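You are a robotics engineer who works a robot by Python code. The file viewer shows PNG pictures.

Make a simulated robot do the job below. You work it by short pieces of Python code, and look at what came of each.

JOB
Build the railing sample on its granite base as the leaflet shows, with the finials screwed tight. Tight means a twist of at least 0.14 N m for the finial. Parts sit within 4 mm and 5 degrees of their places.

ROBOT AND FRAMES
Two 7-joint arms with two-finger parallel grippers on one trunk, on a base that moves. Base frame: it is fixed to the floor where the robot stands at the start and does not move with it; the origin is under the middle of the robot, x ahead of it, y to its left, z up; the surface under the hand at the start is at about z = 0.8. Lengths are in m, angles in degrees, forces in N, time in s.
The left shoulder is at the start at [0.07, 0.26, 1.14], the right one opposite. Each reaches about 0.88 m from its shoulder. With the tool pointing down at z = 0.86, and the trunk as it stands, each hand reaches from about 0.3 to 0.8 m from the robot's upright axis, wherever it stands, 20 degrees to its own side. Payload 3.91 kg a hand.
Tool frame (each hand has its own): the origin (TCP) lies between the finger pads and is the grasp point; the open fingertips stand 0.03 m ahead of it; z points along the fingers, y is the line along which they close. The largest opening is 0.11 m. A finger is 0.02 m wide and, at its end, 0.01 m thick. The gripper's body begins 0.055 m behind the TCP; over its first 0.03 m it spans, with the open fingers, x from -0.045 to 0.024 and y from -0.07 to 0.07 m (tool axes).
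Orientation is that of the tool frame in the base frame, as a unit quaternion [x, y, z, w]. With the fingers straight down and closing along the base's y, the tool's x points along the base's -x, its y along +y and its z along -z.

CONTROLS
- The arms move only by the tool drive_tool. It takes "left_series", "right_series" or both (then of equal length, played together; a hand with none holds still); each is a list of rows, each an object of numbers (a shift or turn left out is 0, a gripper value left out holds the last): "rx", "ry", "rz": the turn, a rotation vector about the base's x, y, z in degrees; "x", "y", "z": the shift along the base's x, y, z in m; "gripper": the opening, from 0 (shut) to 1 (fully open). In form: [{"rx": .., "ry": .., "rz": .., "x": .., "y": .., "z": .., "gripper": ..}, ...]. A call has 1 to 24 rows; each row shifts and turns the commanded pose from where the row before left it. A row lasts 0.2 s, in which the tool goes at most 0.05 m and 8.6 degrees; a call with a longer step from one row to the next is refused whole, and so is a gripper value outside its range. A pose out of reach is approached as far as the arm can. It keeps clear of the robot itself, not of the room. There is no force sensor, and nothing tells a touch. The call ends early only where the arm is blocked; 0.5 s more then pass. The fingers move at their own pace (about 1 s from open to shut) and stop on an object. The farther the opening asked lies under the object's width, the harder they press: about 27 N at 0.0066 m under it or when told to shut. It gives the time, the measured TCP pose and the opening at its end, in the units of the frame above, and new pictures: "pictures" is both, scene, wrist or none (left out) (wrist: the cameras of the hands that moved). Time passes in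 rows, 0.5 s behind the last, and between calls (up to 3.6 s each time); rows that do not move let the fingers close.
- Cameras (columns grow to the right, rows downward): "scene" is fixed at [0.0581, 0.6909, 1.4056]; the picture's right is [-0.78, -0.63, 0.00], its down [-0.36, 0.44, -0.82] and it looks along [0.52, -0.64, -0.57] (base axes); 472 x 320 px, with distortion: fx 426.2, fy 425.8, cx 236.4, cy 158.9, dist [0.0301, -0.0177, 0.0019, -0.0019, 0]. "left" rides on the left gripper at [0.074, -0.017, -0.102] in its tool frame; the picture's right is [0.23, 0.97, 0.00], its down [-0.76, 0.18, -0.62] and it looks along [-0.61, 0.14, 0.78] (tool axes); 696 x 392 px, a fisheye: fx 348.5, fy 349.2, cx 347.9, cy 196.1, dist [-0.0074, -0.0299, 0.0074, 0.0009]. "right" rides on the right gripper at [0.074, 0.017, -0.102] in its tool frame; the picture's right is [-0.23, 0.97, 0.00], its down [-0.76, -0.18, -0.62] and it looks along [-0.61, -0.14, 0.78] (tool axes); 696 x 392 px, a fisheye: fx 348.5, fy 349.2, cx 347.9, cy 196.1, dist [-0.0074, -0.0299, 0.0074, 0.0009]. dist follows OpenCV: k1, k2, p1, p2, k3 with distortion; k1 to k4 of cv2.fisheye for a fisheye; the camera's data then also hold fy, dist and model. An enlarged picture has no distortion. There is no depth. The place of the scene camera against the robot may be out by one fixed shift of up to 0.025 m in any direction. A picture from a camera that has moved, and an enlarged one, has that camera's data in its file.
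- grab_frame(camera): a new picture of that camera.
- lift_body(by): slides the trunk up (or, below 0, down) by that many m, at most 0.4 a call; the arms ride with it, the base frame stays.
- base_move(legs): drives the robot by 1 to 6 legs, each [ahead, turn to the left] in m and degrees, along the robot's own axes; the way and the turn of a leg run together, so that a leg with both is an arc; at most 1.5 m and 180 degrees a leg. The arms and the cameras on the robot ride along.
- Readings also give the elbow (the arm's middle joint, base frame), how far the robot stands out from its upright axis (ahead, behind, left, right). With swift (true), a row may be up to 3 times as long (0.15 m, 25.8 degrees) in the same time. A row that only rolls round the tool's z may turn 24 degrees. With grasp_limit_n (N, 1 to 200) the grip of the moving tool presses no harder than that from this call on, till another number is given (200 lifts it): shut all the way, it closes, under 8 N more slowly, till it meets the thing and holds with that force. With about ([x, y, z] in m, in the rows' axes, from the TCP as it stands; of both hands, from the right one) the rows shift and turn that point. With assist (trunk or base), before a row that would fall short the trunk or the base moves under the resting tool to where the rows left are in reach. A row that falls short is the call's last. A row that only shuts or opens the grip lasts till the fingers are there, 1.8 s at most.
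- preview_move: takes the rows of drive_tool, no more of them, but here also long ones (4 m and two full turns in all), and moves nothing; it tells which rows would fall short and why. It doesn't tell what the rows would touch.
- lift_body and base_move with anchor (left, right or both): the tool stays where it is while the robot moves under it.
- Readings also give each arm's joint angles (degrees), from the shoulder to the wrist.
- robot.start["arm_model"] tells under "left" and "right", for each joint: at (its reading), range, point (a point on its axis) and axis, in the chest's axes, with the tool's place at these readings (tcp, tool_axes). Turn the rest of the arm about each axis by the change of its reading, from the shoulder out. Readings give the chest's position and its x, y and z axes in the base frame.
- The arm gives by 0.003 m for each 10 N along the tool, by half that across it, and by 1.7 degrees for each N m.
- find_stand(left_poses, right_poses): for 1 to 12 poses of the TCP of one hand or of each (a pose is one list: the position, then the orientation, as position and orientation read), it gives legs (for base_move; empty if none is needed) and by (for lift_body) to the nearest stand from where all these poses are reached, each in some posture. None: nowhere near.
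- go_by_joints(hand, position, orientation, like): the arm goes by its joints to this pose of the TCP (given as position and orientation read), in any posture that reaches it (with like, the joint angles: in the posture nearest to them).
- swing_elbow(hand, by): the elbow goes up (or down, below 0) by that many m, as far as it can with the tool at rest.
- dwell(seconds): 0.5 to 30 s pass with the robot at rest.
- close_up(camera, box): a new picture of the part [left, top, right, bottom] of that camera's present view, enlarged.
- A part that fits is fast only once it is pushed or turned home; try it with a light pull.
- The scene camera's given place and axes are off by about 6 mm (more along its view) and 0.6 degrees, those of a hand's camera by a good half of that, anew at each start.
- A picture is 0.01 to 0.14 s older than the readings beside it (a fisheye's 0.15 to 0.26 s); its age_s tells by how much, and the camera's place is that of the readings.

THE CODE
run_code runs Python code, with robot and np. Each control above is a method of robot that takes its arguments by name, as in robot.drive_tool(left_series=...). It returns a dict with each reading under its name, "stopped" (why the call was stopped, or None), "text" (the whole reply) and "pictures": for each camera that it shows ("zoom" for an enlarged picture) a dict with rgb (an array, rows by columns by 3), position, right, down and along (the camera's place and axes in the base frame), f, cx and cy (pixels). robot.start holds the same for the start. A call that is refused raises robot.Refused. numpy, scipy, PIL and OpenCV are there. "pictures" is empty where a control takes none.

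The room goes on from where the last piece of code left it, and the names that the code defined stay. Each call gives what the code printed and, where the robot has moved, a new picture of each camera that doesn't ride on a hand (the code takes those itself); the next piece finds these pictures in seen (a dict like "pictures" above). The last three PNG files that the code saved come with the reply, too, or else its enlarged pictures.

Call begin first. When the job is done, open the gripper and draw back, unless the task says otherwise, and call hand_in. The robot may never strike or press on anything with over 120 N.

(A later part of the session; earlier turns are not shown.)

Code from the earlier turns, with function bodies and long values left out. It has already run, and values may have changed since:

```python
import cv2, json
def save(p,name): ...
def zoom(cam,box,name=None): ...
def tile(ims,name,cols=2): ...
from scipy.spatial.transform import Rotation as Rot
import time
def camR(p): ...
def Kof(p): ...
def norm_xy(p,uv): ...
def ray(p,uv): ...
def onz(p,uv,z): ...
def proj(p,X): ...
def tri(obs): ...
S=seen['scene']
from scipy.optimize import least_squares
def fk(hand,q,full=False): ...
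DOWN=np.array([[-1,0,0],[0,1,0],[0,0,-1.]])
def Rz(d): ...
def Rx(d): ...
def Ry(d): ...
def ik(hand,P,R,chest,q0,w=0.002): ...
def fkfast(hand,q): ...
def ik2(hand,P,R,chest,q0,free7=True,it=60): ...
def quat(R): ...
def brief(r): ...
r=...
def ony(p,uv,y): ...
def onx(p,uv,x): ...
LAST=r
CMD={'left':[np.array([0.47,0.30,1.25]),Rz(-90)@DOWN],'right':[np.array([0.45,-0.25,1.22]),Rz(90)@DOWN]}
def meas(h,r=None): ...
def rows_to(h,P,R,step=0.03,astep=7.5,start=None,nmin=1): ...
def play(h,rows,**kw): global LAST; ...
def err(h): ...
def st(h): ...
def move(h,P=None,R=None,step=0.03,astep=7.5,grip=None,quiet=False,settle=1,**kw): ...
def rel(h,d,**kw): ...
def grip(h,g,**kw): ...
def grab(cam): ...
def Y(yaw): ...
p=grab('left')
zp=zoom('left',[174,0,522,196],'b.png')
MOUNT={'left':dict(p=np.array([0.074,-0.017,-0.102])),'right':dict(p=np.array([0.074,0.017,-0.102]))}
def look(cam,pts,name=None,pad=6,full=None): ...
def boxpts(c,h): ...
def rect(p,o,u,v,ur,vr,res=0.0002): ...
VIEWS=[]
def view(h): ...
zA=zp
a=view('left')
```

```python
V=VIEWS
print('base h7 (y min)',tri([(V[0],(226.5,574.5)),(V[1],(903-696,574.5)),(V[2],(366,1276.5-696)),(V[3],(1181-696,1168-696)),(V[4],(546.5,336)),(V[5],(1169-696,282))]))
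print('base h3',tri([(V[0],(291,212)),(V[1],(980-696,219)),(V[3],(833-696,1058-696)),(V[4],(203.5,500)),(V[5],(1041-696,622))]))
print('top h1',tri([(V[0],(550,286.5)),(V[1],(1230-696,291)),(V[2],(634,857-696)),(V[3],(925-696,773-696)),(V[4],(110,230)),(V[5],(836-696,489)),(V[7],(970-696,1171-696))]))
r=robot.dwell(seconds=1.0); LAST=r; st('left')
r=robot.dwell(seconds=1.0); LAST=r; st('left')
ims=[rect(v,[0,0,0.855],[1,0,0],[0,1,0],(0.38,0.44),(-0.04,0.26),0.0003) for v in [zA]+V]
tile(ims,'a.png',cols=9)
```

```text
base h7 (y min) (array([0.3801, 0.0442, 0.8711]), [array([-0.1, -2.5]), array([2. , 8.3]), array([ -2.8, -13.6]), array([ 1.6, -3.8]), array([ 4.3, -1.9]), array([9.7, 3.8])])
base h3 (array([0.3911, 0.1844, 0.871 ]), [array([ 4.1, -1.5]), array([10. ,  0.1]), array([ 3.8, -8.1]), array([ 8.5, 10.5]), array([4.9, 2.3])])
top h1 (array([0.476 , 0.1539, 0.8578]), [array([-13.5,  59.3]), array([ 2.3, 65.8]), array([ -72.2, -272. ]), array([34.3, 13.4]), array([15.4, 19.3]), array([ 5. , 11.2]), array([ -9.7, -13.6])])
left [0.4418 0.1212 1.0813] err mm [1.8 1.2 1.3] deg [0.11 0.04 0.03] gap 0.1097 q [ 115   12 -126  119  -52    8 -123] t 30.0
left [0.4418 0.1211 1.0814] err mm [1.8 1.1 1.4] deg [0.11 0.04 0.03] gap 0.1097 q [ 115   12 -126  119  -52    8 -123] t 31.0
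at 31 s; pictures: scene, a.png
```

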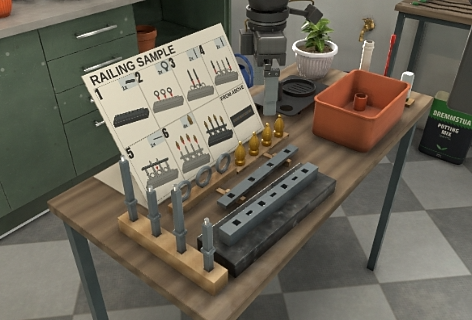

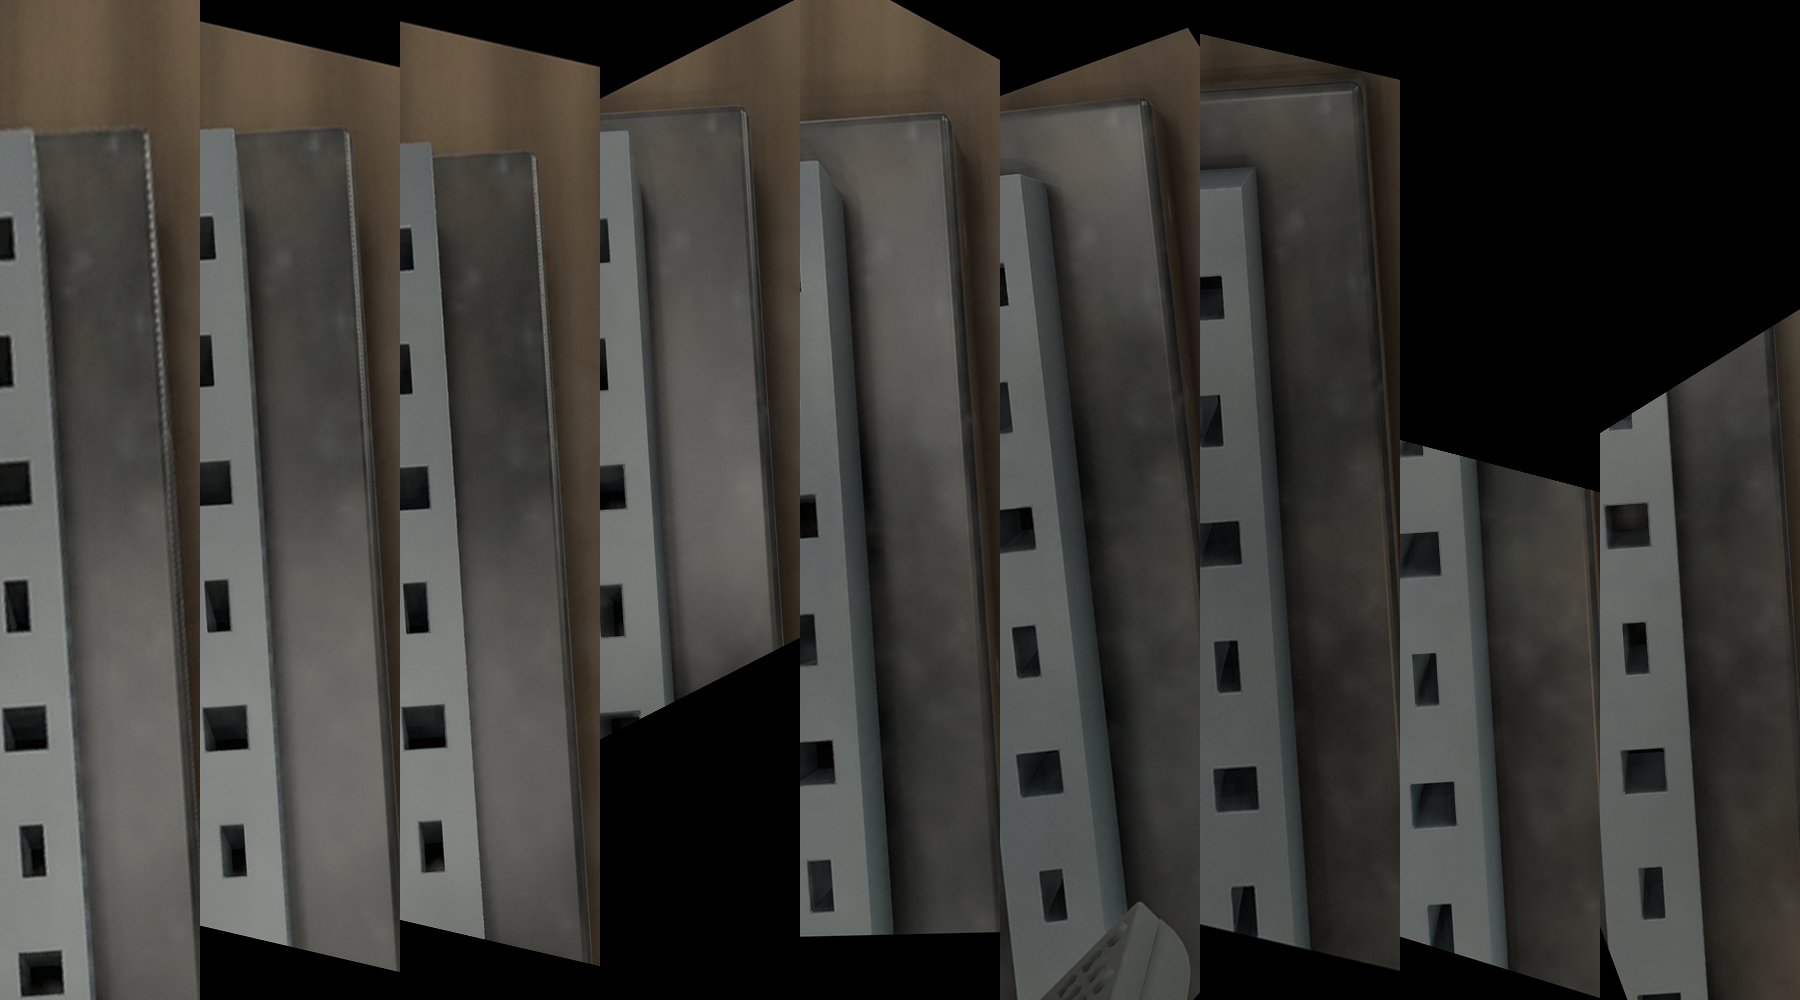

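```python
def wait(s=0.8):
    global LAST
    LAST=robot.dwell(seconds=s); return LAST
VIEWS=[]
def view(h):
    wait(0.9); full=grab(h)
    a=look(h,boxpts([0.387,0.15,0.871],[0.015,0.11,0.002]),full=full)
    VIEWS.append(a); st(h); return a
def mv(h,P,R=None,**kw): return move(h,P,R,quiet=True,settle=0,**kw)
t0=time.time()
mv('left',[0.41,0.12,1.08],Y(-315)); view('left')
mv('left',[0.39,0.12,1.04],Y(-270)); view('left')
mv('left',[0.39,0.06,1.06],Y(-270)@Ry(20)); view('left')
mv('left',[0.40,0.12,1.08],Y(-225)); view('left')
mv('left',[0.40,0.14,1.08],Y(-180)); view('left')
mv('left',[0.40,0.14,1.04],Y(-180)@Ry(20)); view('left')
mv('left',[0.40,0.17,1.08],Y(-135)); view('left')
mv('left',[0.40,0.18,1.04],Y(-90)); view('left')
mv('left',[0.40,0.22,1.12],Y(-90)); view('left')
mv('left',[0.40,0.16,1.05],Y(-90)@Rx(15)); view('left')
mv('left',[0.40,0.17,1.08],Y(-45)); view('left')
print(time.time()-t0)
ims=[rect(v,[0,0,0.871],[1,0,0],[0,1,0],(0.36,0.41),(0.0,0.30),0.0003) for v in VIEWS]
tile(ims,'a.png',cols=11)
```

```text
left [0.411  0.1196 1.0819] err mm [ 1.  -0.4  1.9] deg [0.11 0.04 0.03] gap 0.1097 q [ 116   11 -126  125  -52    6 -117] t 32.8
left [0.3909 0.1195 1.0402] err mm [ 0.9 -0.5  0.2] deg [ 0.08  0.24 -0.24] gap 0.1097 q [ 110   10 -126  127  -53   -2  -71] t 35.4
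left [0.392  0.0598 1.0605] err mm [ 2.  -0.2  0.5] deg [ 0.22 -0.11 -0.15] gap 0.1097 q [ 106   18 -120  128  -42   -7  -77] t 37.3
left [0.3992 0.1206 1.0813] err mm [-0.8  0.6  1.3] deg [ 0.    0.   -0.03] gap 0.1097 q [ 114   12 -123  127  -55    4  -26] t 40.1
left [0.401  0.1407 1.0798] err mm [ 1.   0.7 -0.2] deg [-0.11  0.   -0.  ] gap 0.1097 q [ 114   15 -124  128  -55    3   17] t 42.6
left [0.4027 0.139  1.0416] err mm [ 2.7 -1.   1.6] deg [-0.02 -0.15  0.11] gap 0.1097 q [ 109    5 -129  138  -62  -29   36] t 44.7
left [0.4013 0.1706 1.0805] err mm [1.3 0.6 0.5] deg [ 0.17  0.19 -0.08] gap 0.1097 q [ 116   20 -126  130  -55    3   59] t 47.4
left [0.4011 0.1808 1.0417] err mm [1.1 0.8 1.7] deg [-0.16  0.16 -0.  ] gap 0.1097 q [ 108   22 -125  128  -58   -3  100] t 49.9
left [0.4007 0.2228 1.1205] err mm [0.7 2.8 0.5] deg [-0.16  0.16 -0.  ] gap 0.1097 q [ 120   31 -123  134  -60    8   98] t 51.9
left [0.4012 0.1609 1.0511] err mm [1.2 0.9 1.1] deg [ 0.02 -0.21  0.16] gap 0.1097 q [ 107   20 -123  118  -58   17   94] t 54.2
left [0.4019 0.17   1.0819] err mm [ 1.9 -0.   1.9] deg [-0.17  0.19  0.08] gap 0.1097 q [ 112   22 -120  130  -61    3  148] t 56.9
62.70672559738159
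at 57 s; pictures: scene, a.png
```

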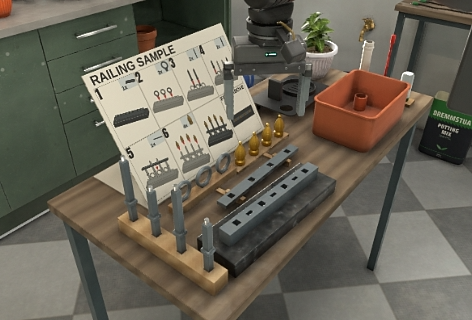

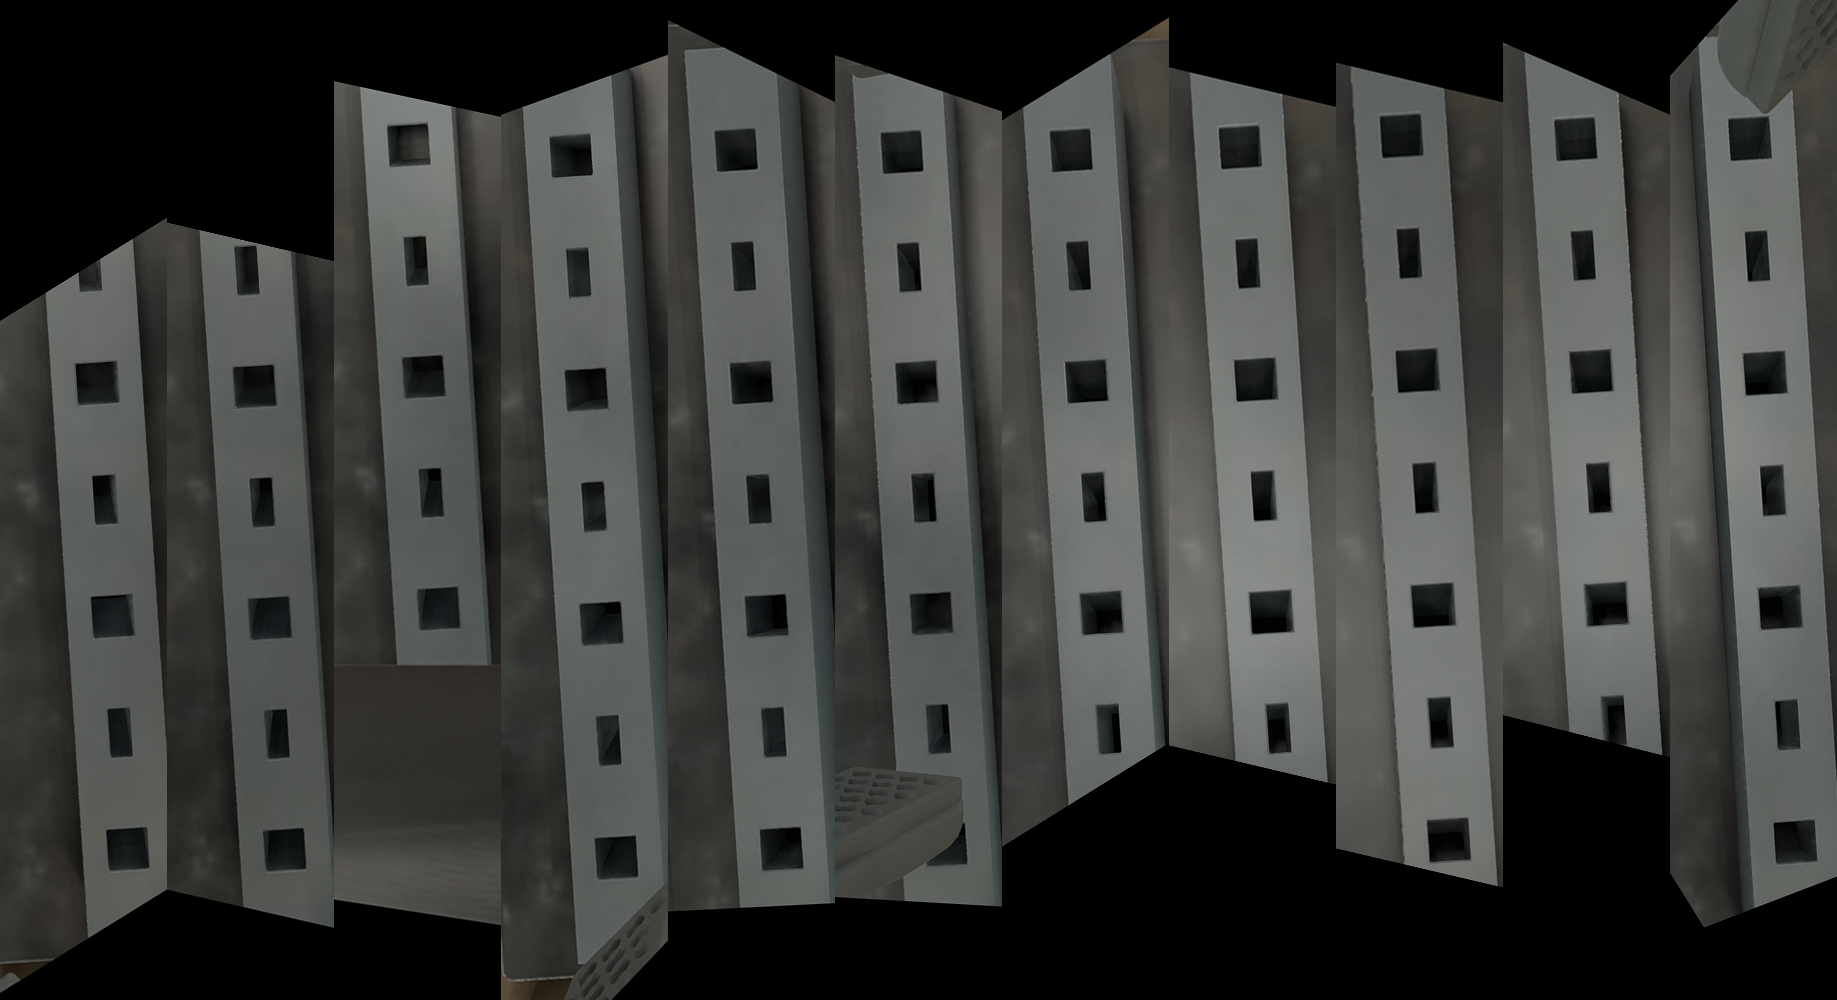

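```python
from scipy import ndimage as ndi
def find_hole(p,c,size,z,res=0.0001,ang=0.0,ret_img=False):
    u=Rz(ang)@[1,0,0]; v=Rz(ang)@[0,1,0]; hw=0.0125
    im=rect(p,[c[0],c[1],z],u,v,(-hw,hw),(-hw-0.002,hw+0.002),res)
    g=cv2.GaussianBlur(im.astype(np.float32).mean(2),(0,0),1.0)
    if (g<1).mean()>0.02: return None
    hi=np.percentile(g,65); 
    cy,cx=np.array(g.shape)//2
    best=None
    m=g<hi*0.76
    m=ndi.binary_opening(m,iterations=3)
    lab,n=ndi.label(m)
    for i in range(1,n+1):
        b=ndi.binary_fill_holes(lab==i); A=b.sum()*res*res
        ys,xs=np.nonzero(b)
        if abs(A/(size[0]*size[1])-1)<0.22 and xs.min()>0 and ys.min()>0 and xs.max()<g.shape[1]-1 and ys.max()<g.shape[0]-1:
            # edge medians
            rows=[y for y in range(ys.min()+10,ys.max()-10)]; cols=[x for x in range(xs.min()+10,xs.max()-10)]
            l=np.median([np.nonzero(b[y])[0].min() for y in rows]); rr=np.median([np.nonzero(b[y])[0].max() for y in rows])
            t=np.median([np.nonzero(b[:,x])[0].min() for x in cols]); bb=np.median([np.nonzero(b[:,x])[0].max() for x in cols])
            X=np.array([c[0],c[1],z])+u*((l+rr)/2*res-hw)+v*((t+bb)/2*res-hw-0.002)
            best=(X,((rr-l+1)*res,(bb-t+1)*res))
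    return best
ANG=-3.7
H0=[np.array([0.387,0.149,0.871])+Rz(ANG)@[0,0.035*(k-3),0] for k in range(7)]
OBS=[]
for i,v in enumerate(VIEWS):
    s=''
    for k in range(7):
        f=find_hole(v,H0[k],(0.0125,0.0125) if k%2==0 else (0.0065,0.0145),0.871,ang=ANG)
        if f is None: s+='   --   '; continue
        OBS.append((i,k,proj(v,f[0])[0])); s+=f' {f[1][0]*1000:.1f}x{f[1][1]*1000:.1f}'
    print(i,s)
def nominal_mount(h):
    # mean mount from pictures
    Rs=[];ps=[]
    for v in VIEWS:
        P,R=v['tcp']; Rs.append(R.T@camR(v)); ps.append(R.T@(v['position']-P))
    return np.mean(ps,0),Rot.from_matrix(np.array(Rs)).mean().as_matrix(),np.std(ps,0)
mp,mR,sd=nominal_mount('left'); print(mp,mR,sd)
def toolpose(v,mode):
    if mode=='cmd': return v['cmd']
    Rc=Rot.from_matrix(camR(v)).as_matrix(); R=Rc@mR.T; P=v['position']-R@mp
    if mode=='meas': return P,R
    if mode=='avg':
        return (P+v['cmd'][0])/2,Rot.from_matrix(np.array([R,v['cmd'][1]])).mean().as_matrix()
def pin(v,Pc,Rc,X):
    c=(X-Pc)@Rc; return np.array([v['f']*c[0]/c[2]+v['cx'],v['f']*c[1]/c[2]+v['cy']]),c[2]
def BA(mode,sp=0.0007,sa=0.12):
    n=len(VIEWS); TP=[toolpose(v,mode) for v in VIEWS]
    def f(x):
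        dp=x[:3]; dR=Rot.from_rotvec(x[3:6]).as_matrix(); c=x[6:9]; ang=x[9]; pitch=x[10]
        out=[]; cams=[]
        for i in range(n):
            e=x[11+6*i:17+6*i]; P,R=TP[i]; R=Rot.from_rotvec(e[3:]).as_matrix()@R; P=P+e[:3]
            cams.append((P+R@(mp+dp),R@dR@mR)); out+=list(e[:3]/sp)+list(np.degrees(e[3:])/sa)
        for i,k,uv in OBS:
            X=c+Rz(ang)@[0,pitch*(k-3),0]; q,d=pin(VIEWS[i],*cams[i],X); out+=list((q-uv)*d/VIEWS[i]['f']/0.0001)
        out+=list(dp/0.004)+list(np.degrees(x[3:6])/0.4)
        return np.array(out)
    x0=np.r_[np.zeros(6),0.387,0.149,0.871,ANG,0.035,np.zeros(6*n)]
    s=least_squares(f,x0,x_scale='jac'); x=s.x
    cov=np.linalg.inv(s.jac.T@s.jac); sdv=np.sqrt(np.diag(cov))
    print(mode,'cost',round(s.cost,1),'dp',x[:3]*1000,'+-',sdv[:3]*1000,'dR',np.degrees(x[3:6]),'c',x[6:9],'+-',sdv[6:9]*1000,'ang',x[9],'pitch',x[10])
    E=x[11:].reshape(-1,6); print(' pose rms',(E[:,:3]*1000).std(0),np.degrees(E[:,3:]).std(0),'pix',s.fun[6*n:-6].std())
    return x
xs={m:BA(m) for m in ('cmd','meas','avg')}
```

```text
0    --      --    12.6x12.6 6.9x14.8 12.5x12.6 6.8x14.8 12.4x12.5
1    --      --    12.5x12.5 6.8x14.7 12.6x12.4 6.9x14.8 12.4x12.3
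2  12.4x12.6 6.7x14.8 12.4x12.4 6.8x14.7 12.4x12.4   --      --   
3  12.4x12.5 6.8x14.7 12.5x12.4 6.9x14.8 12.6x12.7 6.8x15.0 12.5x12.6
4  12.4x12.4 6.8x14.8 12.4x12.5 6.9x14.7 12.4x12.4 6.8x14.9 12.5x12.6
5  12.4x12.6 6.7x14.8 12.4x12.5 6.9x14.7 12.4x12.4 6.7x14.8   --   
6  12.3x12.4 6.7x14.7 12.4x12.6 7.0x14.8 12.5x12.6   --      --   
7  12.3x12.5 6.8x14.8 12.6x12.7 7.1x15.1 12.8x12.8   --      --   
8  12.5x12.7 6.9x15.1 12.7x12.8 7.2x15.2 13.0x12.9 7.0x15.3   --   
9  12.3x12.5 6.8x14.9 12.7x12.8 7.1x15.0 12.9x12.8   --      --   
10  12.5x12.8 6.8x15.2 12.8x12.9 7.1x15.2 12.7x12.7 6.9x14.9   --   
[ 0.074  -0.0177 -0.101 ] [[ 0.2282 -0.7616 -0.6065]
 [ 0.9736  0.1786  0.1421]
 [ 0.0001 -0.6229  0.7823]] [0.0019 0.0016 0.0006]
cmd cost 23.7 dp [ 4.7976 -0.106  -2.6753] +- [0.8263 0.6448 1.5479] dR [-0.2357 -0.1445  0.2229] c [0.3878 0.1467 0.8674] +- [0.2607 0.2487 2.1047] ang -3.984964373626775 pitch 0.03569229418901999
 pose rms [0.527  0.3815 0.3202] [0.0489 0.0577 0.0992] pix 0.4112022295329924
meas cost 24.8 dp [ 5.4705 -1.4106 -2.3172] +- [0.8274 0.6477 1.5586] dR [-0.276  -0.0989 -0.0505] c [0.3885 0.149  0.8642] +- [0.2623 0.2495 2.1154] ang -3.7294701149600713 pitch 0.03611722179474506
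 pose rms [0.3844 0.5273 0.6392] [0.0591 0.0459 0.0478] pix 0.4187416179167035
avg cost 17.7 dp [ 5.1367 -0.7574 -2.5073] +- [0.8268 0.6463 1.5532] dR [-0.2561 -0.1217  0.0865] c [0.3882 0.1479 0.8658] +- [0.2615 0.2491 2.1101] ang -3.8575931114303015 pitch 0.03590512017335016
 pose rms [0.2368 0.3715 0.372 ] [0.0421 0.0247 0.0653] pix 0.4040779122392988
at 57 s; pictures: none, as the robot has not moved
```

```python
for v in VIEWS:
    P,R=v['tcp']; Pc,Rc=v['cmd']
    Rr=Rot.from_matrix(camR(v)).as_matrix()@mR.T
    T,A,_,_=fkfast('left',v['q'])
    print(((v['position']-R@MOUNT['left']['p']-P)*1000).round(1),((v['position']-Rc@MOUNT['left']['p']-Pc)*1000).round(1),((P-Pc)*1000).round(1),Rot.from_matrix(Rr@R.T).as_rotvec(degrees=True).round(2),Rot.from_matrix(Rr@Rc.T).as_rotvec(degrees=True).round(2),Rot.from_matrix(R@Rc.T).as_rotvec(degrees=True).round(2))
print(LAST['text'])
```

```text
[-0.1  1.4 -1.3] [1.  0.7 0.5] [ 1.  -0.4  1.9] [-0.03 -0.02  0.02] [0.08 0.03 0.05] [0.11 0.04 0.03]
[-0.7  3.6 -0.3] [ 0.3  2.9 -0.3] [ 0.9 -0.5  0.2] [-0.13 -0.05  0.09] [-0.05  0.19 -0.15] [ 0.08  0.24 -0.24]
[-0.2  1.  -1. ] [ 1.5  0.3 -0.6] [ 2.  -0.2  0.5] [-0.08 -0.   -0.08] [ 0.15 -0.11 -0.22] [ 0.22 -0.11 -0.15]
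[ 1.4  2.3 -0.8] [0.6 2.9 0.5] [-0.8  0.6  1.3] [ 0.14  0.09 -0.06] [ 0.14  0.09 -0.09] [ 0.    0.   -0.03]
[ 1.3  2.6 -0.7] [ 2.3  3.5 -0.9] [ 1.   0.7 -0.2] [-0.07  0.05  0.07] [-0.19  0.05  0.07] [-0.11  0.   -0.  ]
[-1.8  3.4 -2.9] [ 0.5  2.5 -1.3] [ 2.7 -1.   1.6] [-0.01  0.13  0.02] [-0.03 -0.01  0.13] [-0.02 -0.15  0.11]
[ 0.9  1.7 -1.6] [ 2.6  2.  -1. ] [1.3 0.6 0.5] [ 0.04 -0.04  0.06] [ 0.21  0.15 -0.02] [ 0.17  0.19 -0.08]
[-0.5  2.6 -1.2] [0.9 3.7 0.3] [1.1 0.8 1.7] [ 0.04 -0.06  0.02] [-0.12  0.1   0.02] [-0.16  0.16 -0.  ]
[-1.9  0.  -0. ] [-0.9  3.1  0.3] [0.7 2.8 0.5] [ 0.02  0.07 -0.03] [-0.14  0.23 -0.03] [-0.16  0.16 -0.  ]
[-0.3  1.  -1.1] [0.3 1.9 0.1] [1.2 0.9 1.1] [ 0.05 -0.01 -0.1 ] [ 0.07 -0.21  0.06] [ 0.02 -0.21  0.16]
[-0.   2.6 -0.9] [2.1 2.8 1.1] [ 1.9 -0.   1.9] [-0.03 -0.06 -0.03] [-0.2   0.13  0.05] [-0.17  0.19  0.08]
clock: 56.9
left_position: [0.4019, 0.17, 1.0819]
left_orientation: [0.382, 0.924, -0.002, -0.001]
left_finger_gap: 0.1097
left_joint angles: [111.9, 22.0, -120.1, 130.1, -60.7, 2.6, 148.3]
left_elbow: [0.4079, 0.3751, 1.4579]
right_position: [0.4505, -0.2503, 1.22]
right_orientation: [-0.706, 0.708, -0.003, 0.001]
right_finger_gap: 0.1101
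right_joint angles: [130.9, 34.6, -119.6, 121.7, -68.9, 25.4, 83.4]
right_elbow: [0.3271, -0.4525, 1.5411]
trunk travel left (down, up): [-0.85, 0.09]
robot x, y, heading: [0.0007, 0.0023, 0.1]
stands out: [0.52, 0.284, 0.453, 0.53]
chest position: [0.0006, -0.0008, 1.3396]
chest axes: [[1.0, 0.0, -0.0002], [0.0, 1.0, 0.0001], [0.0002, -0.0001, 1.0]]
at 57 s; pictures: none, as the robot has not moved
```

```python
n0=len(VIEWS)
mv('left',[0.50,0.17,1.10],Y(-90)); view('left')
mv('left',[0.50,0.36,1.10],Y(-90)); view('left')
mv('left',[0.39,0.36,1.08],Y(-90)); view('left')
mv('left',[0.39,0.26,1.20],Y(-90)); view('left')
mv('left',[0.39,0.10,1.10],Y(-90)); view('left')
mv('left',[0.39,0.16,0.96],Y(-90)); view('left')
mv('left',[0.39,0.08,0.94],Y(-90)); view('left')
mv('left',[0.39,0.14,0.96],Y(-180)); view('left')
mv('left',[0.39,0.14,0.96],Y(-270)); view('left')
mv('left',[0.39,0.0,1.02],Y(-270)); view('left')
def detect(i0):
  for i,v in list(enumerate(VIEWS))[i0:]:
    s=''
    for k in range(7):
        f=find_hole(v,H0[k],(0.0125,0.0125) if k%2==0 else (0.0068,0.0148),0.869,ang=ANG)
        if f is None: s+='   --   '; continue
        OBS.append((i,k,proj(v,f[0])[0])); s+=f' {f[1][0]*1000:.1f}x{f[1][1]*1000:.1f}'
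    print(i,s)
detect(n0)
mp=MOUNT['left']['p'].copy()
xs={m:BA(m) for m in ('cmd','meas','avg')}
```

```text
left [0.502  0.1704 1.0987] err mm [ 2.   0.4 -1.3] deg [-0.    0.32  0.32] gap 0.1097 q [ 114   20 -123  108  -60   14   86] t 59.6
left [0.5017 0.3603 1.1006] err mm [1.7 0.3 0.6] deg [-0.    0.32  0.32] gap 0.1097 q [ 115   45 -126  107  -68   12   59] t 62.5
left [0.3926 0.3588 1.0815] err mm [ 2.6 -1.2  1.5] deg [0.08 0.08 0.16] gap 0.1097 q [ 116   55 -127  131  -69    2   72] t 64.6
left [0.3916 0.2594 1.1994] err mm [ 1.6 -0.6 -0.6] deg [0.08 0.08 0.16] gap 0.1097 q [ 130   40 -116  136  -69   22   93] t 67.3
left [0.3922 0.1002 1.1006] err mm [2.2 0.2 0.6] deg [0.08 0.08 0.16] gap 0.1097 q [ 113   12 -114  128  -61    7  113] t 70.3
left [0.3919 0.1593 0.9606] err mm [ 1.9 -0.7  0.6] deg [-0.    0.    0.16] gap 0.1097 q [  95   18 -126  122  -58  -13   99] t 72.8
left [0.3919 0.0796 0.94  ] err mm [ 1.9 -0.4 -0. ] deg [-0.    0.    0.16] gap 0.1097 q [  91    5 -123  113  -59  -11  105] t 74.8
left [0.3902 0.139  0.9618] err mm [ 0.2 -1.   1.8] deg [-0.    0.11 -0.11] gap 0.1097 q [  94   14 -126  120  -58  -13   11] t 78.6
left [0.3921 0.1393 0.9624] err mm [ 2.1 -0.7  2.4] deg [ 0.24 -0.08  0.16] gap 0.1097 q [  95   14 -127  120  -56  -13  -78] t 82.3
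left [ 0.3915 -0.0028  1.0213] err mm [ 1.5 -2.8  1.3] deg [ 0.24 -0.08  0.16] gap 0.1097 q [ 102   -5 -116  111  -61    2  -66] t 85.1
11    --      --    12.5x12.6 7.0x14.9 12.6x12.6   --      --   
12    --    6.8x15.0 12.4x12.7 7.0x14.9 12.5x12.6 6.7x14.8 12.5x12.6
13    --      --    12.5x12.6 7.0x14.9 12.5x12.6 6.8x15.0 12.6x12.8
14  12.6x12.7 6.9x15.1 12.8x12.9 7.3x15.3 13.0x13.0 7.1x15.3 12.7x13.0
15  12.5x12.9 6.9x15.3 13.0x13.0   --      --      --      --   
16  12.3x12.5 6.8x14.8 12.5x12.6 7.1x15.0 12.6x12.6   --      --   
17  12.4x12.5 6.8x14.9 12.4x12.4   --      --      --      --   
18  12.2x12.4 6.6x14.7 12.3x12.4 6.9x14.6 12.5x12.4 6.8x14.8 12.4x12.4
19    --      --    12.4x12.4 6.8x14.7 12.4x12.5 6.8x14.7 12.4x12.4
20  12.5x12.5 6.8x14.7 12.5x12.5 6.9x14.7 12.4x12.5   --      --   
cmd cost 54.9 dp [ 5.3893 -1.0456 -2.794 ] +- [0.4083 0.4202 1.4437] dR [-0.222  -0.1263  0.0811] c [0.3874 0.1472 0.8659] +- [0.1876 0.1822 1.4681] ang -3.8842594203644984 pitch 0.03597335074000024
 pose rms [0.6305 0.693  0.3793] [0.0424 0.0699 0.0979] pix 0.4155171033675005
meas cost 39.1 dp [ 4.7587 -1.3274 -1.4276] +- [0.4081 0.4199 1.4521] dR [-0.2661 -0.0963 -0.1455] c [0.3885 0.1489 0.8648] +- [0.1878 0.1825 1.4748] ang -3.641135903600032 pitch 0.03595011582963655
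 pose rms [0.4086 0.4769 0.5469] [0.0514 0.0464 0.0479] pix 0.40135014709048444
avg cost 32.5 dp [ 5.0752 -1.1878 -2.1351] +- [0.4082 0.4201 1.4479] dR [-0.2441 -0.1113 -0.0323] c [0.3879 0.1481 0.8654] +- [0.1877 0.1823 1.4714] ang -3.762568171792767 pitch 0.03596176989989063
 pose rms [0.3916 0.3731 0.3256] [0.0333 0.0438 0.0654] pix 0.3942671075502409
at 85 s; pictures: scene, 145_zoom.png, 149_zoom.png, 153_zoom.png
```

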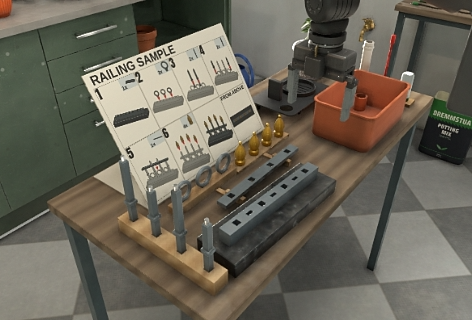

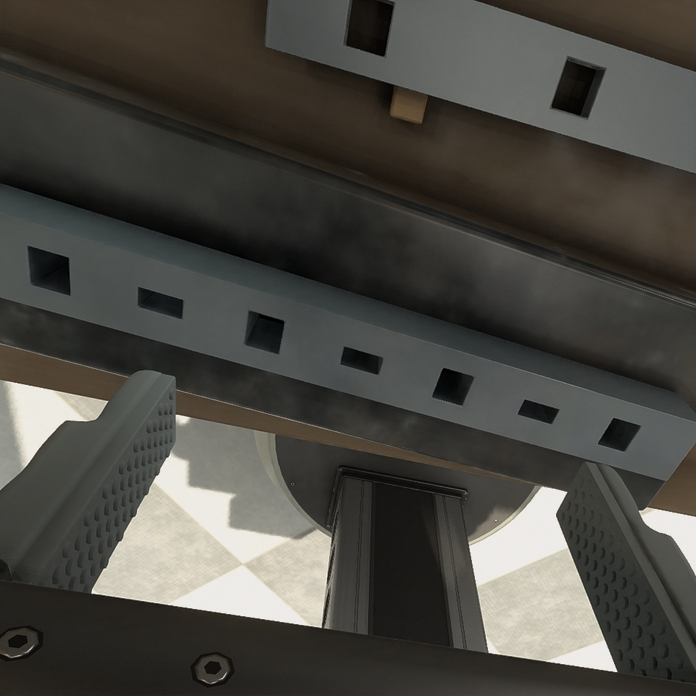

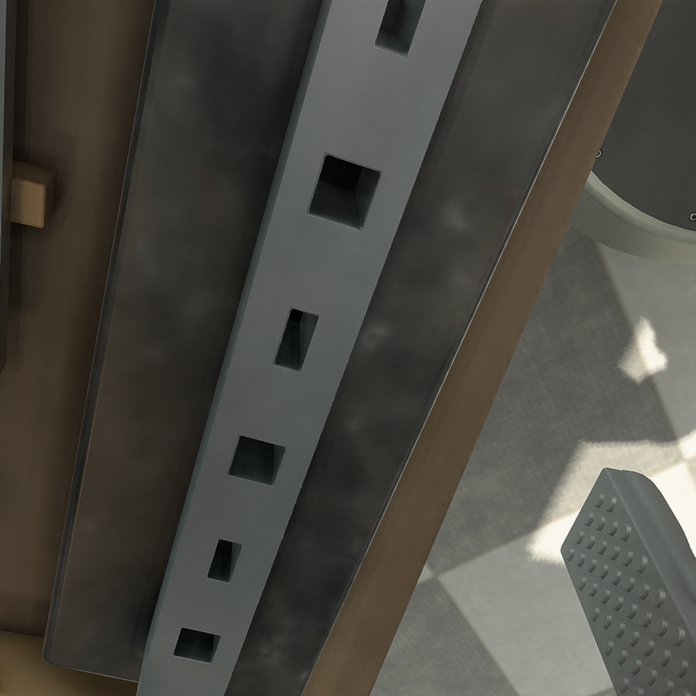

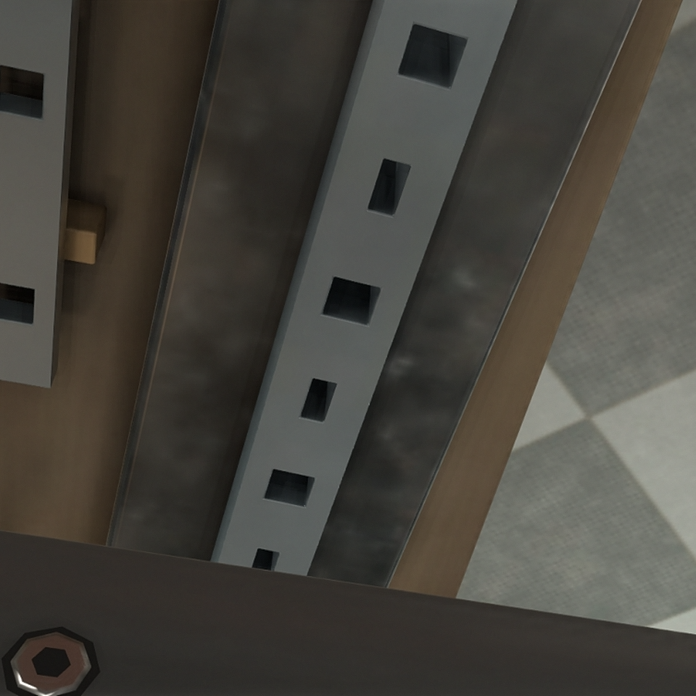

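```python
MR0={'left':mR}
def toolpose(v,mode='avg3'):
    h=v['cam']
    Rc=Rot.from_matrix(camR(v) if 'raw' not in v else v['raw'][1]).as_matrix(); pos=v['position'] if 'raw' not in v else v['raw'][0]
    R=Rc@MR0[h].T; P=pos-R@MOUNT[h]['p']-np.array([0.0,0.0018,-0.0008])
    P2,R2=v['tcp']; P3,R3=v['cmd']; P3=P3+np.array([0.0013,0.0,0.0008])
    if mode=='avg3': return (P+P2+P3)/3,Rot.from_matrix(np.array([R,R2,R3])).mean().as_matrix()
    if mode=='meas2': return (P+P2)/2,Rot.from_matrix(np.array([R,R2])).mean().as_matrix()
COFF=np.array([0.0013,0.0,0.0008])  # world = cmd + COFF
x=BA('avg3',sp=0.0004,sa=0.07); xm=BA('meas2',sp=0.0005,sa=0.07)
CAL={'left':(mp+x[:3],Rot.from_rotvec(x[3:6]).as_matrix()@mR)}
BC=x[6:9].copy(); BANG=x[9]
HOLE=[BC+Rz(BANG)@[0,0.036*(k-3),0] for k in range(7)]
def setcam(v,P,R):
    v['position']=P; v['right'],v['down'],v['along']=R[:,0].copy(),R[:,1].copy(),R[:,2].copy()
def fix(v,mode='avg3'):
    if 'raw' not in v: v['raw']=(np.array(v['position']),camR(v))
    P,R=toolpose(v,mode); v['tool']=(P,R); c=CAL[v['cam']]
    setcam(v,P+R@c[0],R@c[1]); return v
def grabf(h,mode='avg3'):
    p=grab(h); p['cam']=h; p['tcp']=meas(h); p['cmd']=[CMD[h][0].copy(),CMD[h][1].copy()]
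    return fix(p,mode)
def lookf(h,pts,name=None,pad=6,full=None,mode='avg3'):
    full=full or grabf(h,mode)
    return fix(look(h,pts,name,pad,full),mode)
for v in VIEWS: fix(v)
for i in (16,17,19):
    print([np.round(np.array(f[1])*1000,2).tolist() for f in [find_hole(VIEWS[i],HOLE[k],(0.0128,0.0128) if k%2==0 else (0.007,0.015),BC[2],ang=BANG) for k in range(7)] if f])
SUR=[]
mv('left',[0.47,0.06,1.08],Y(-270)); mv('left',[0.50,0.08,1.04],Y(-270)); wait()
SUR.append(lookf('left',boxpts([0.53,0.17,0.86],[0.03,0.09,0.03]),'a.png'))
mv('left',[0.50,0.08,1.04],Y(-330)); wait()
SUR.append(lookf('left',boxpts([0.53,0.15,0.86],[0.03,0.09,0.03]),'b.png'))
SUR.append(lookf('left',boxpts([0.53,-0.03,0.86],[0.03,0.09,0.03]),'c.png'))
```

```text
avg3 cost 46.5 dp [ 4.9529 -1.2393 -2.8352] +- [0.2728 0.2888 0.8913] dR [-0.2434 -0.0867 -0.0116] c [0.3886 0.1471 0.8669] +- [0.1088 0.1086 0.8989] ang -3.7631529241585384 pitch 0.03595402727509628
 pose rms [0.3236 0.2732 0.2453] [0.0314 0.0393 0.0407] pix 0.4290122197508939
meas2 cost 45.0 dp [ 4.7561 -1.3011 -2.6291] +- [0.3115 0.3224 1.0525] dR [-0.2446 -0.0803 -0.0664] c [0.3885 0.1471 0.8669] +- [0.1295 0.1303 1.0654] ang -3.694770088581811 pitch 0.03593515267966713
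 pose rms [0.3479 0.3167 0.4293] [0.0295 0.0285 0.0365] pix 0.42812986827590976
[[12.7, 12.8], [6.9, 15.3], [12.9, 13.0], [7.3, 15.4], [13.1, 13.0]]
[[7.0, 15.4], [12.8, 12.9]]
[[12.8, 12.8], [7.0, 15.1], [12.8, 12.7], [7.0, 15.1], [12.7, 12.7]]
at 91 s; pictures: scene, a.png, b.png, c.png
```

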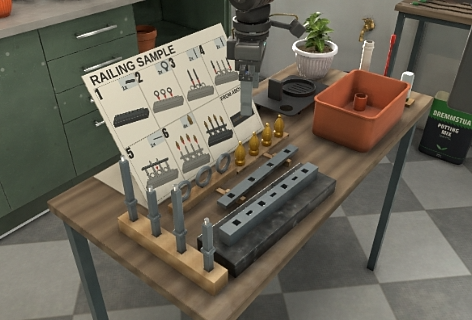

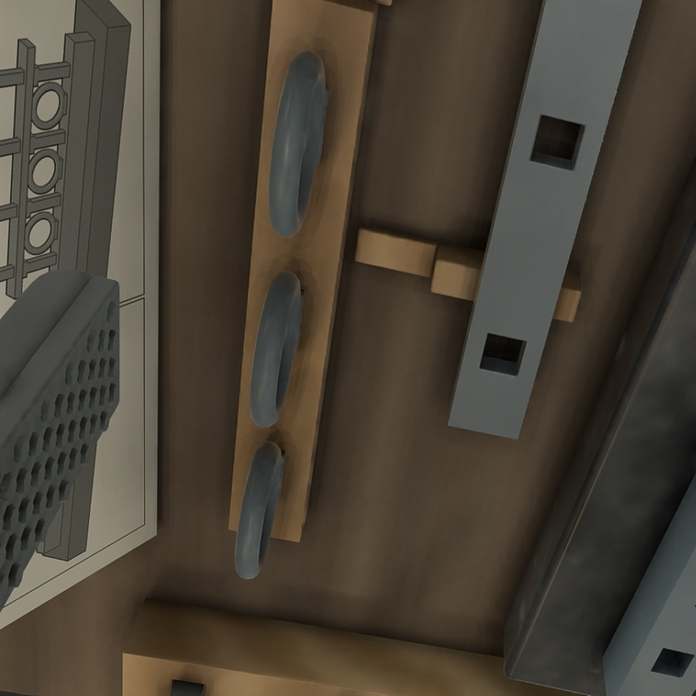

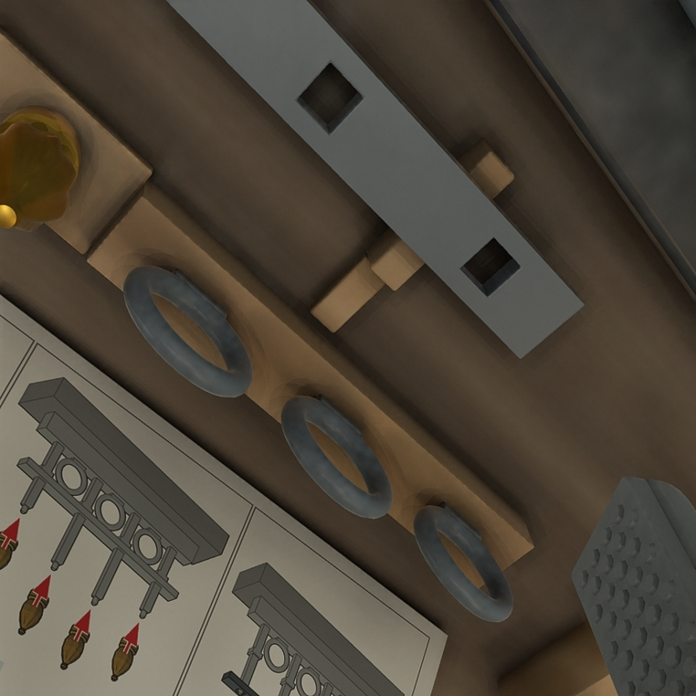

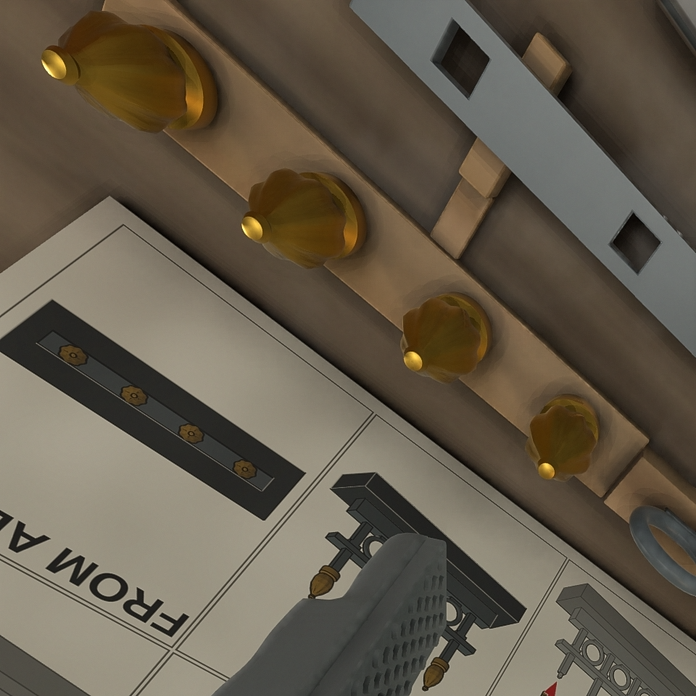

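```python
mv('left',[0.44,0.08,0.98],Y(-335)); wait()
SUR.append(lookf('left',boxpts([0.535,0.17,0.86],[0.02,0.09,0.03])))
SUR.append(lookf('left',boxpts([0.535,-0.01,0.86],[0.02,0.09,0.03])))
mv('left',[0.44,0.20,1.06],Y(-300)); mv('left',[0.42,0.26,1.06],Y(-290)); wait()
SUR.append(lookf('left',boxpts([0.48,0.345,0.92],[0.11,0.01,0.08])))
mv('left',[0.54,0.26,1.06],Y(-260)); wait()
SUR.append(lookf('left',boxpts([0.48,0.345,0.92],[0.11,0.01,0.08])))
tile([v['rgb'] for v in SUR[3:7]],'a.png')
```

```text
at 99 s; pictures: scene, a.png
```

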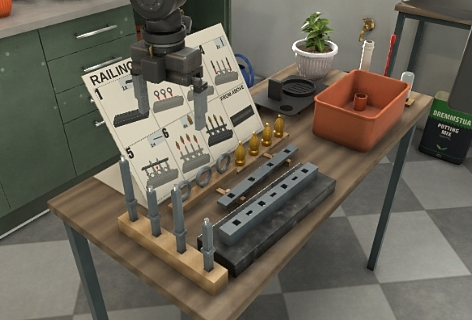

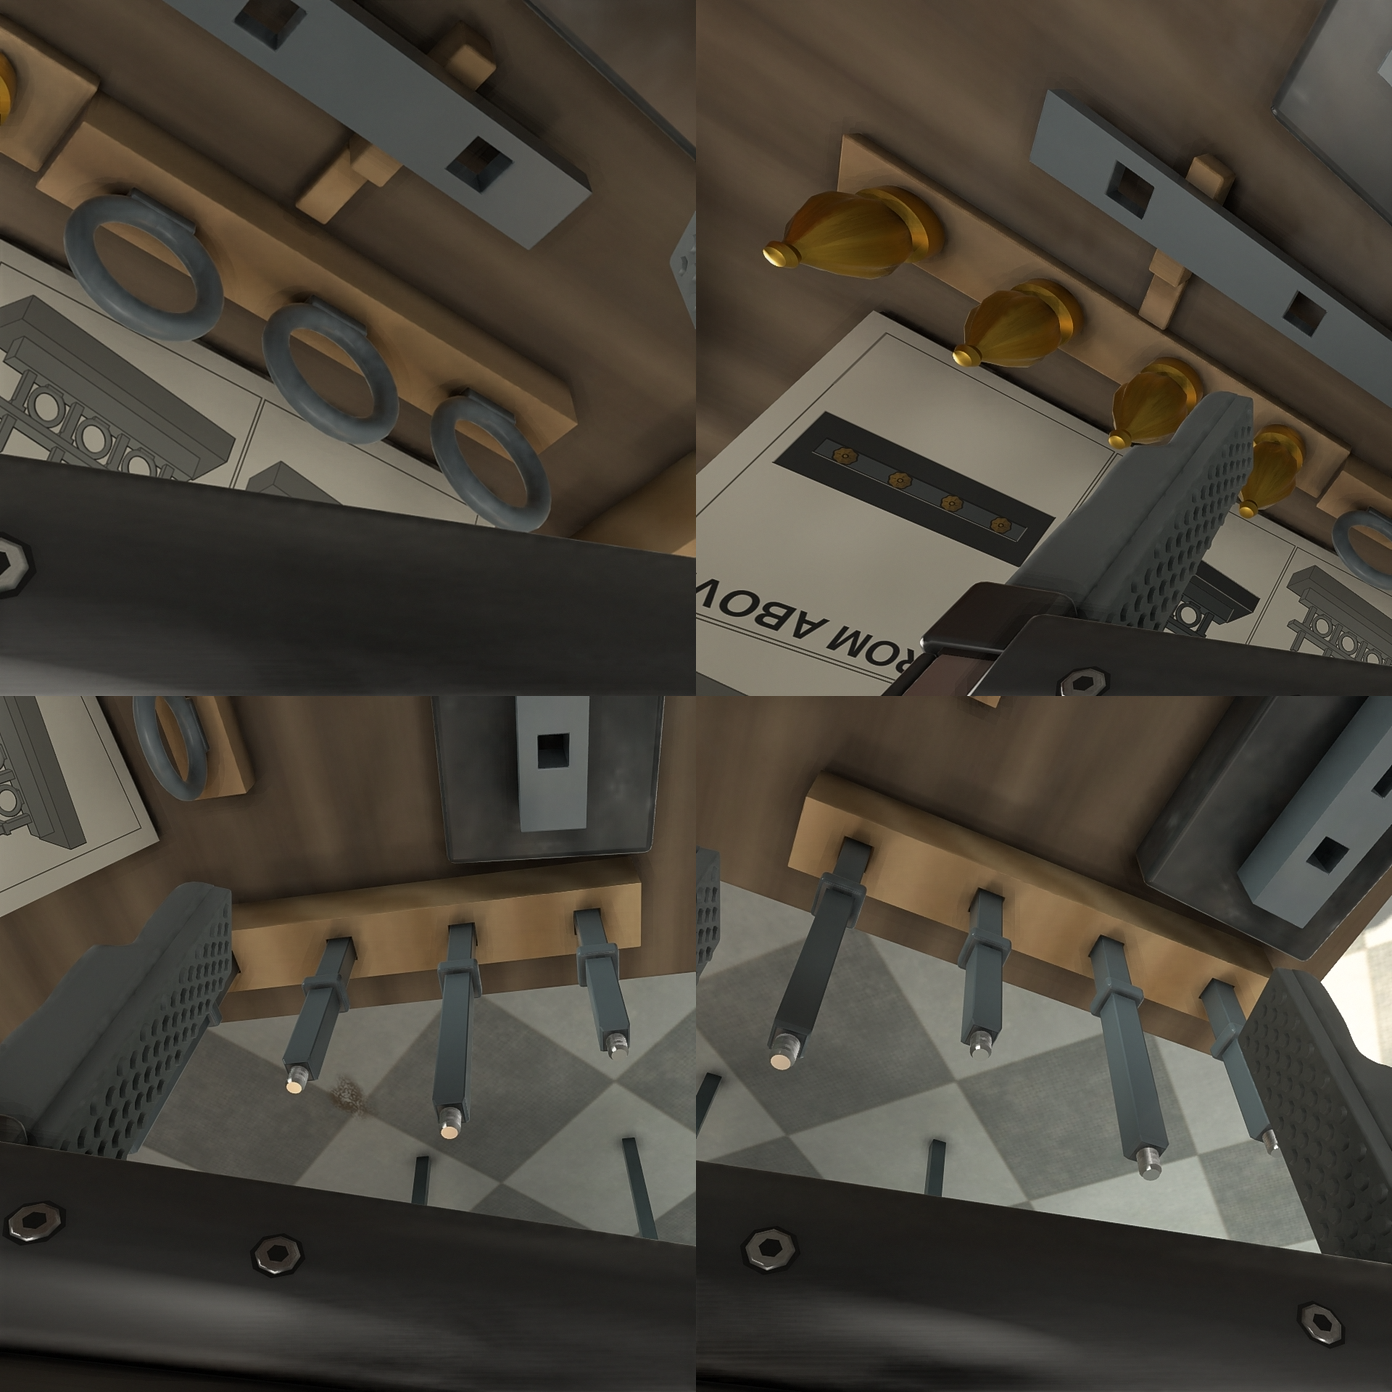

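```python
PT={}
def T(nm,obs):
    X,res=tri(obs); PT[nm]=X; print(nm,X,res); return X
T('bar2',[(SUR[5],(294,1086.5-696)),(SUR[6],(980-696,1051-696))])
T('bar3',[(SUR[5],(449,1131.5-696)),(SUR[6],(1150-696,1171.5-696))])
T('f4',[(SUR[2],(54,64)),(SUR[4],(775-696,255))])
T('f3',[(SUR[2],(252,228)),(SUR[4],(964-696,357))])
T('f2',[(SUR[2],(412,361)),(SUR[4],(1119-696,441))])
T('f1',[(SUR[2],(546,471)),(SUR[4],(1249-696,511))])
T('t1',[(SUR[0],(502.5,355)),(SUR[1],(490,267)),(SUR[3],(480,165))])
T('t2',[(SUR[0],(558,143)),(SUR[1],(330,97))])
T('t3',[(SUR[2],(636,243)),(SUR[4],(1305-696,313))])
T('t4',[(SUR[2],(461,59)),(SUR[4],(1130-696,190))])
mv('left',[0.48,0.30,1.20],Y(-180)); wait()
SZ=[zoom('scene',b) for b in ([110,145,189,199],[160,175,239,229],[215,190,294,244],[255,155,334,209],[222,110,301,164],[222,148,301,202])]
tile([z['rgb'] for z in SZ],'a.png')
print(SZ[0]['f'])
```

```text
bar2 [0.5124 0.3482 0.9481] [array([-0.1, -0.9]), array([-0.3,  1. ])]
bar3 [0.447  0.3483 0.9835] [array([-0.1, -0.6]), array([-0.1,  0.6])]
f4 [ 0.5547 -0.1225  0.8695] [array([1.3, 1.3]), array([-1.3, -0.8])]
f3 [ 0.555  -0.0678  0.8685] [array([1.1, 1.2]), array([-1.2, -0.7])]
f2 [ 0.5555 -0.0128  0.8676] [array([1.3, 1.2]), array([-1.3, -0.8])]
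f1 [0.5553 0.0428 0.8673] [array([1.1, 0.9]), array([-1. , -0.6])]
t1 [0.4817 0.1653 0.8259] [array([1. , 0.8]), array([-1.3,  1.9]), array([-0.2, -1.7])]
t2 [0.4814 0.0939 0.8222] [array([ 0.2, -0.4]), array([0.2, 0.4])]
t3 [0.4808 0.0213 0.8287] [array([0.2, 0.2]), array([-0.2, -0.2])]
t4 [ 0.481  -0.0501  0.829 ] [array([0.8, 1.2]), array([-0.9, -0.8])]
2515.0
at 102 s; pictures: scene, a.png
```

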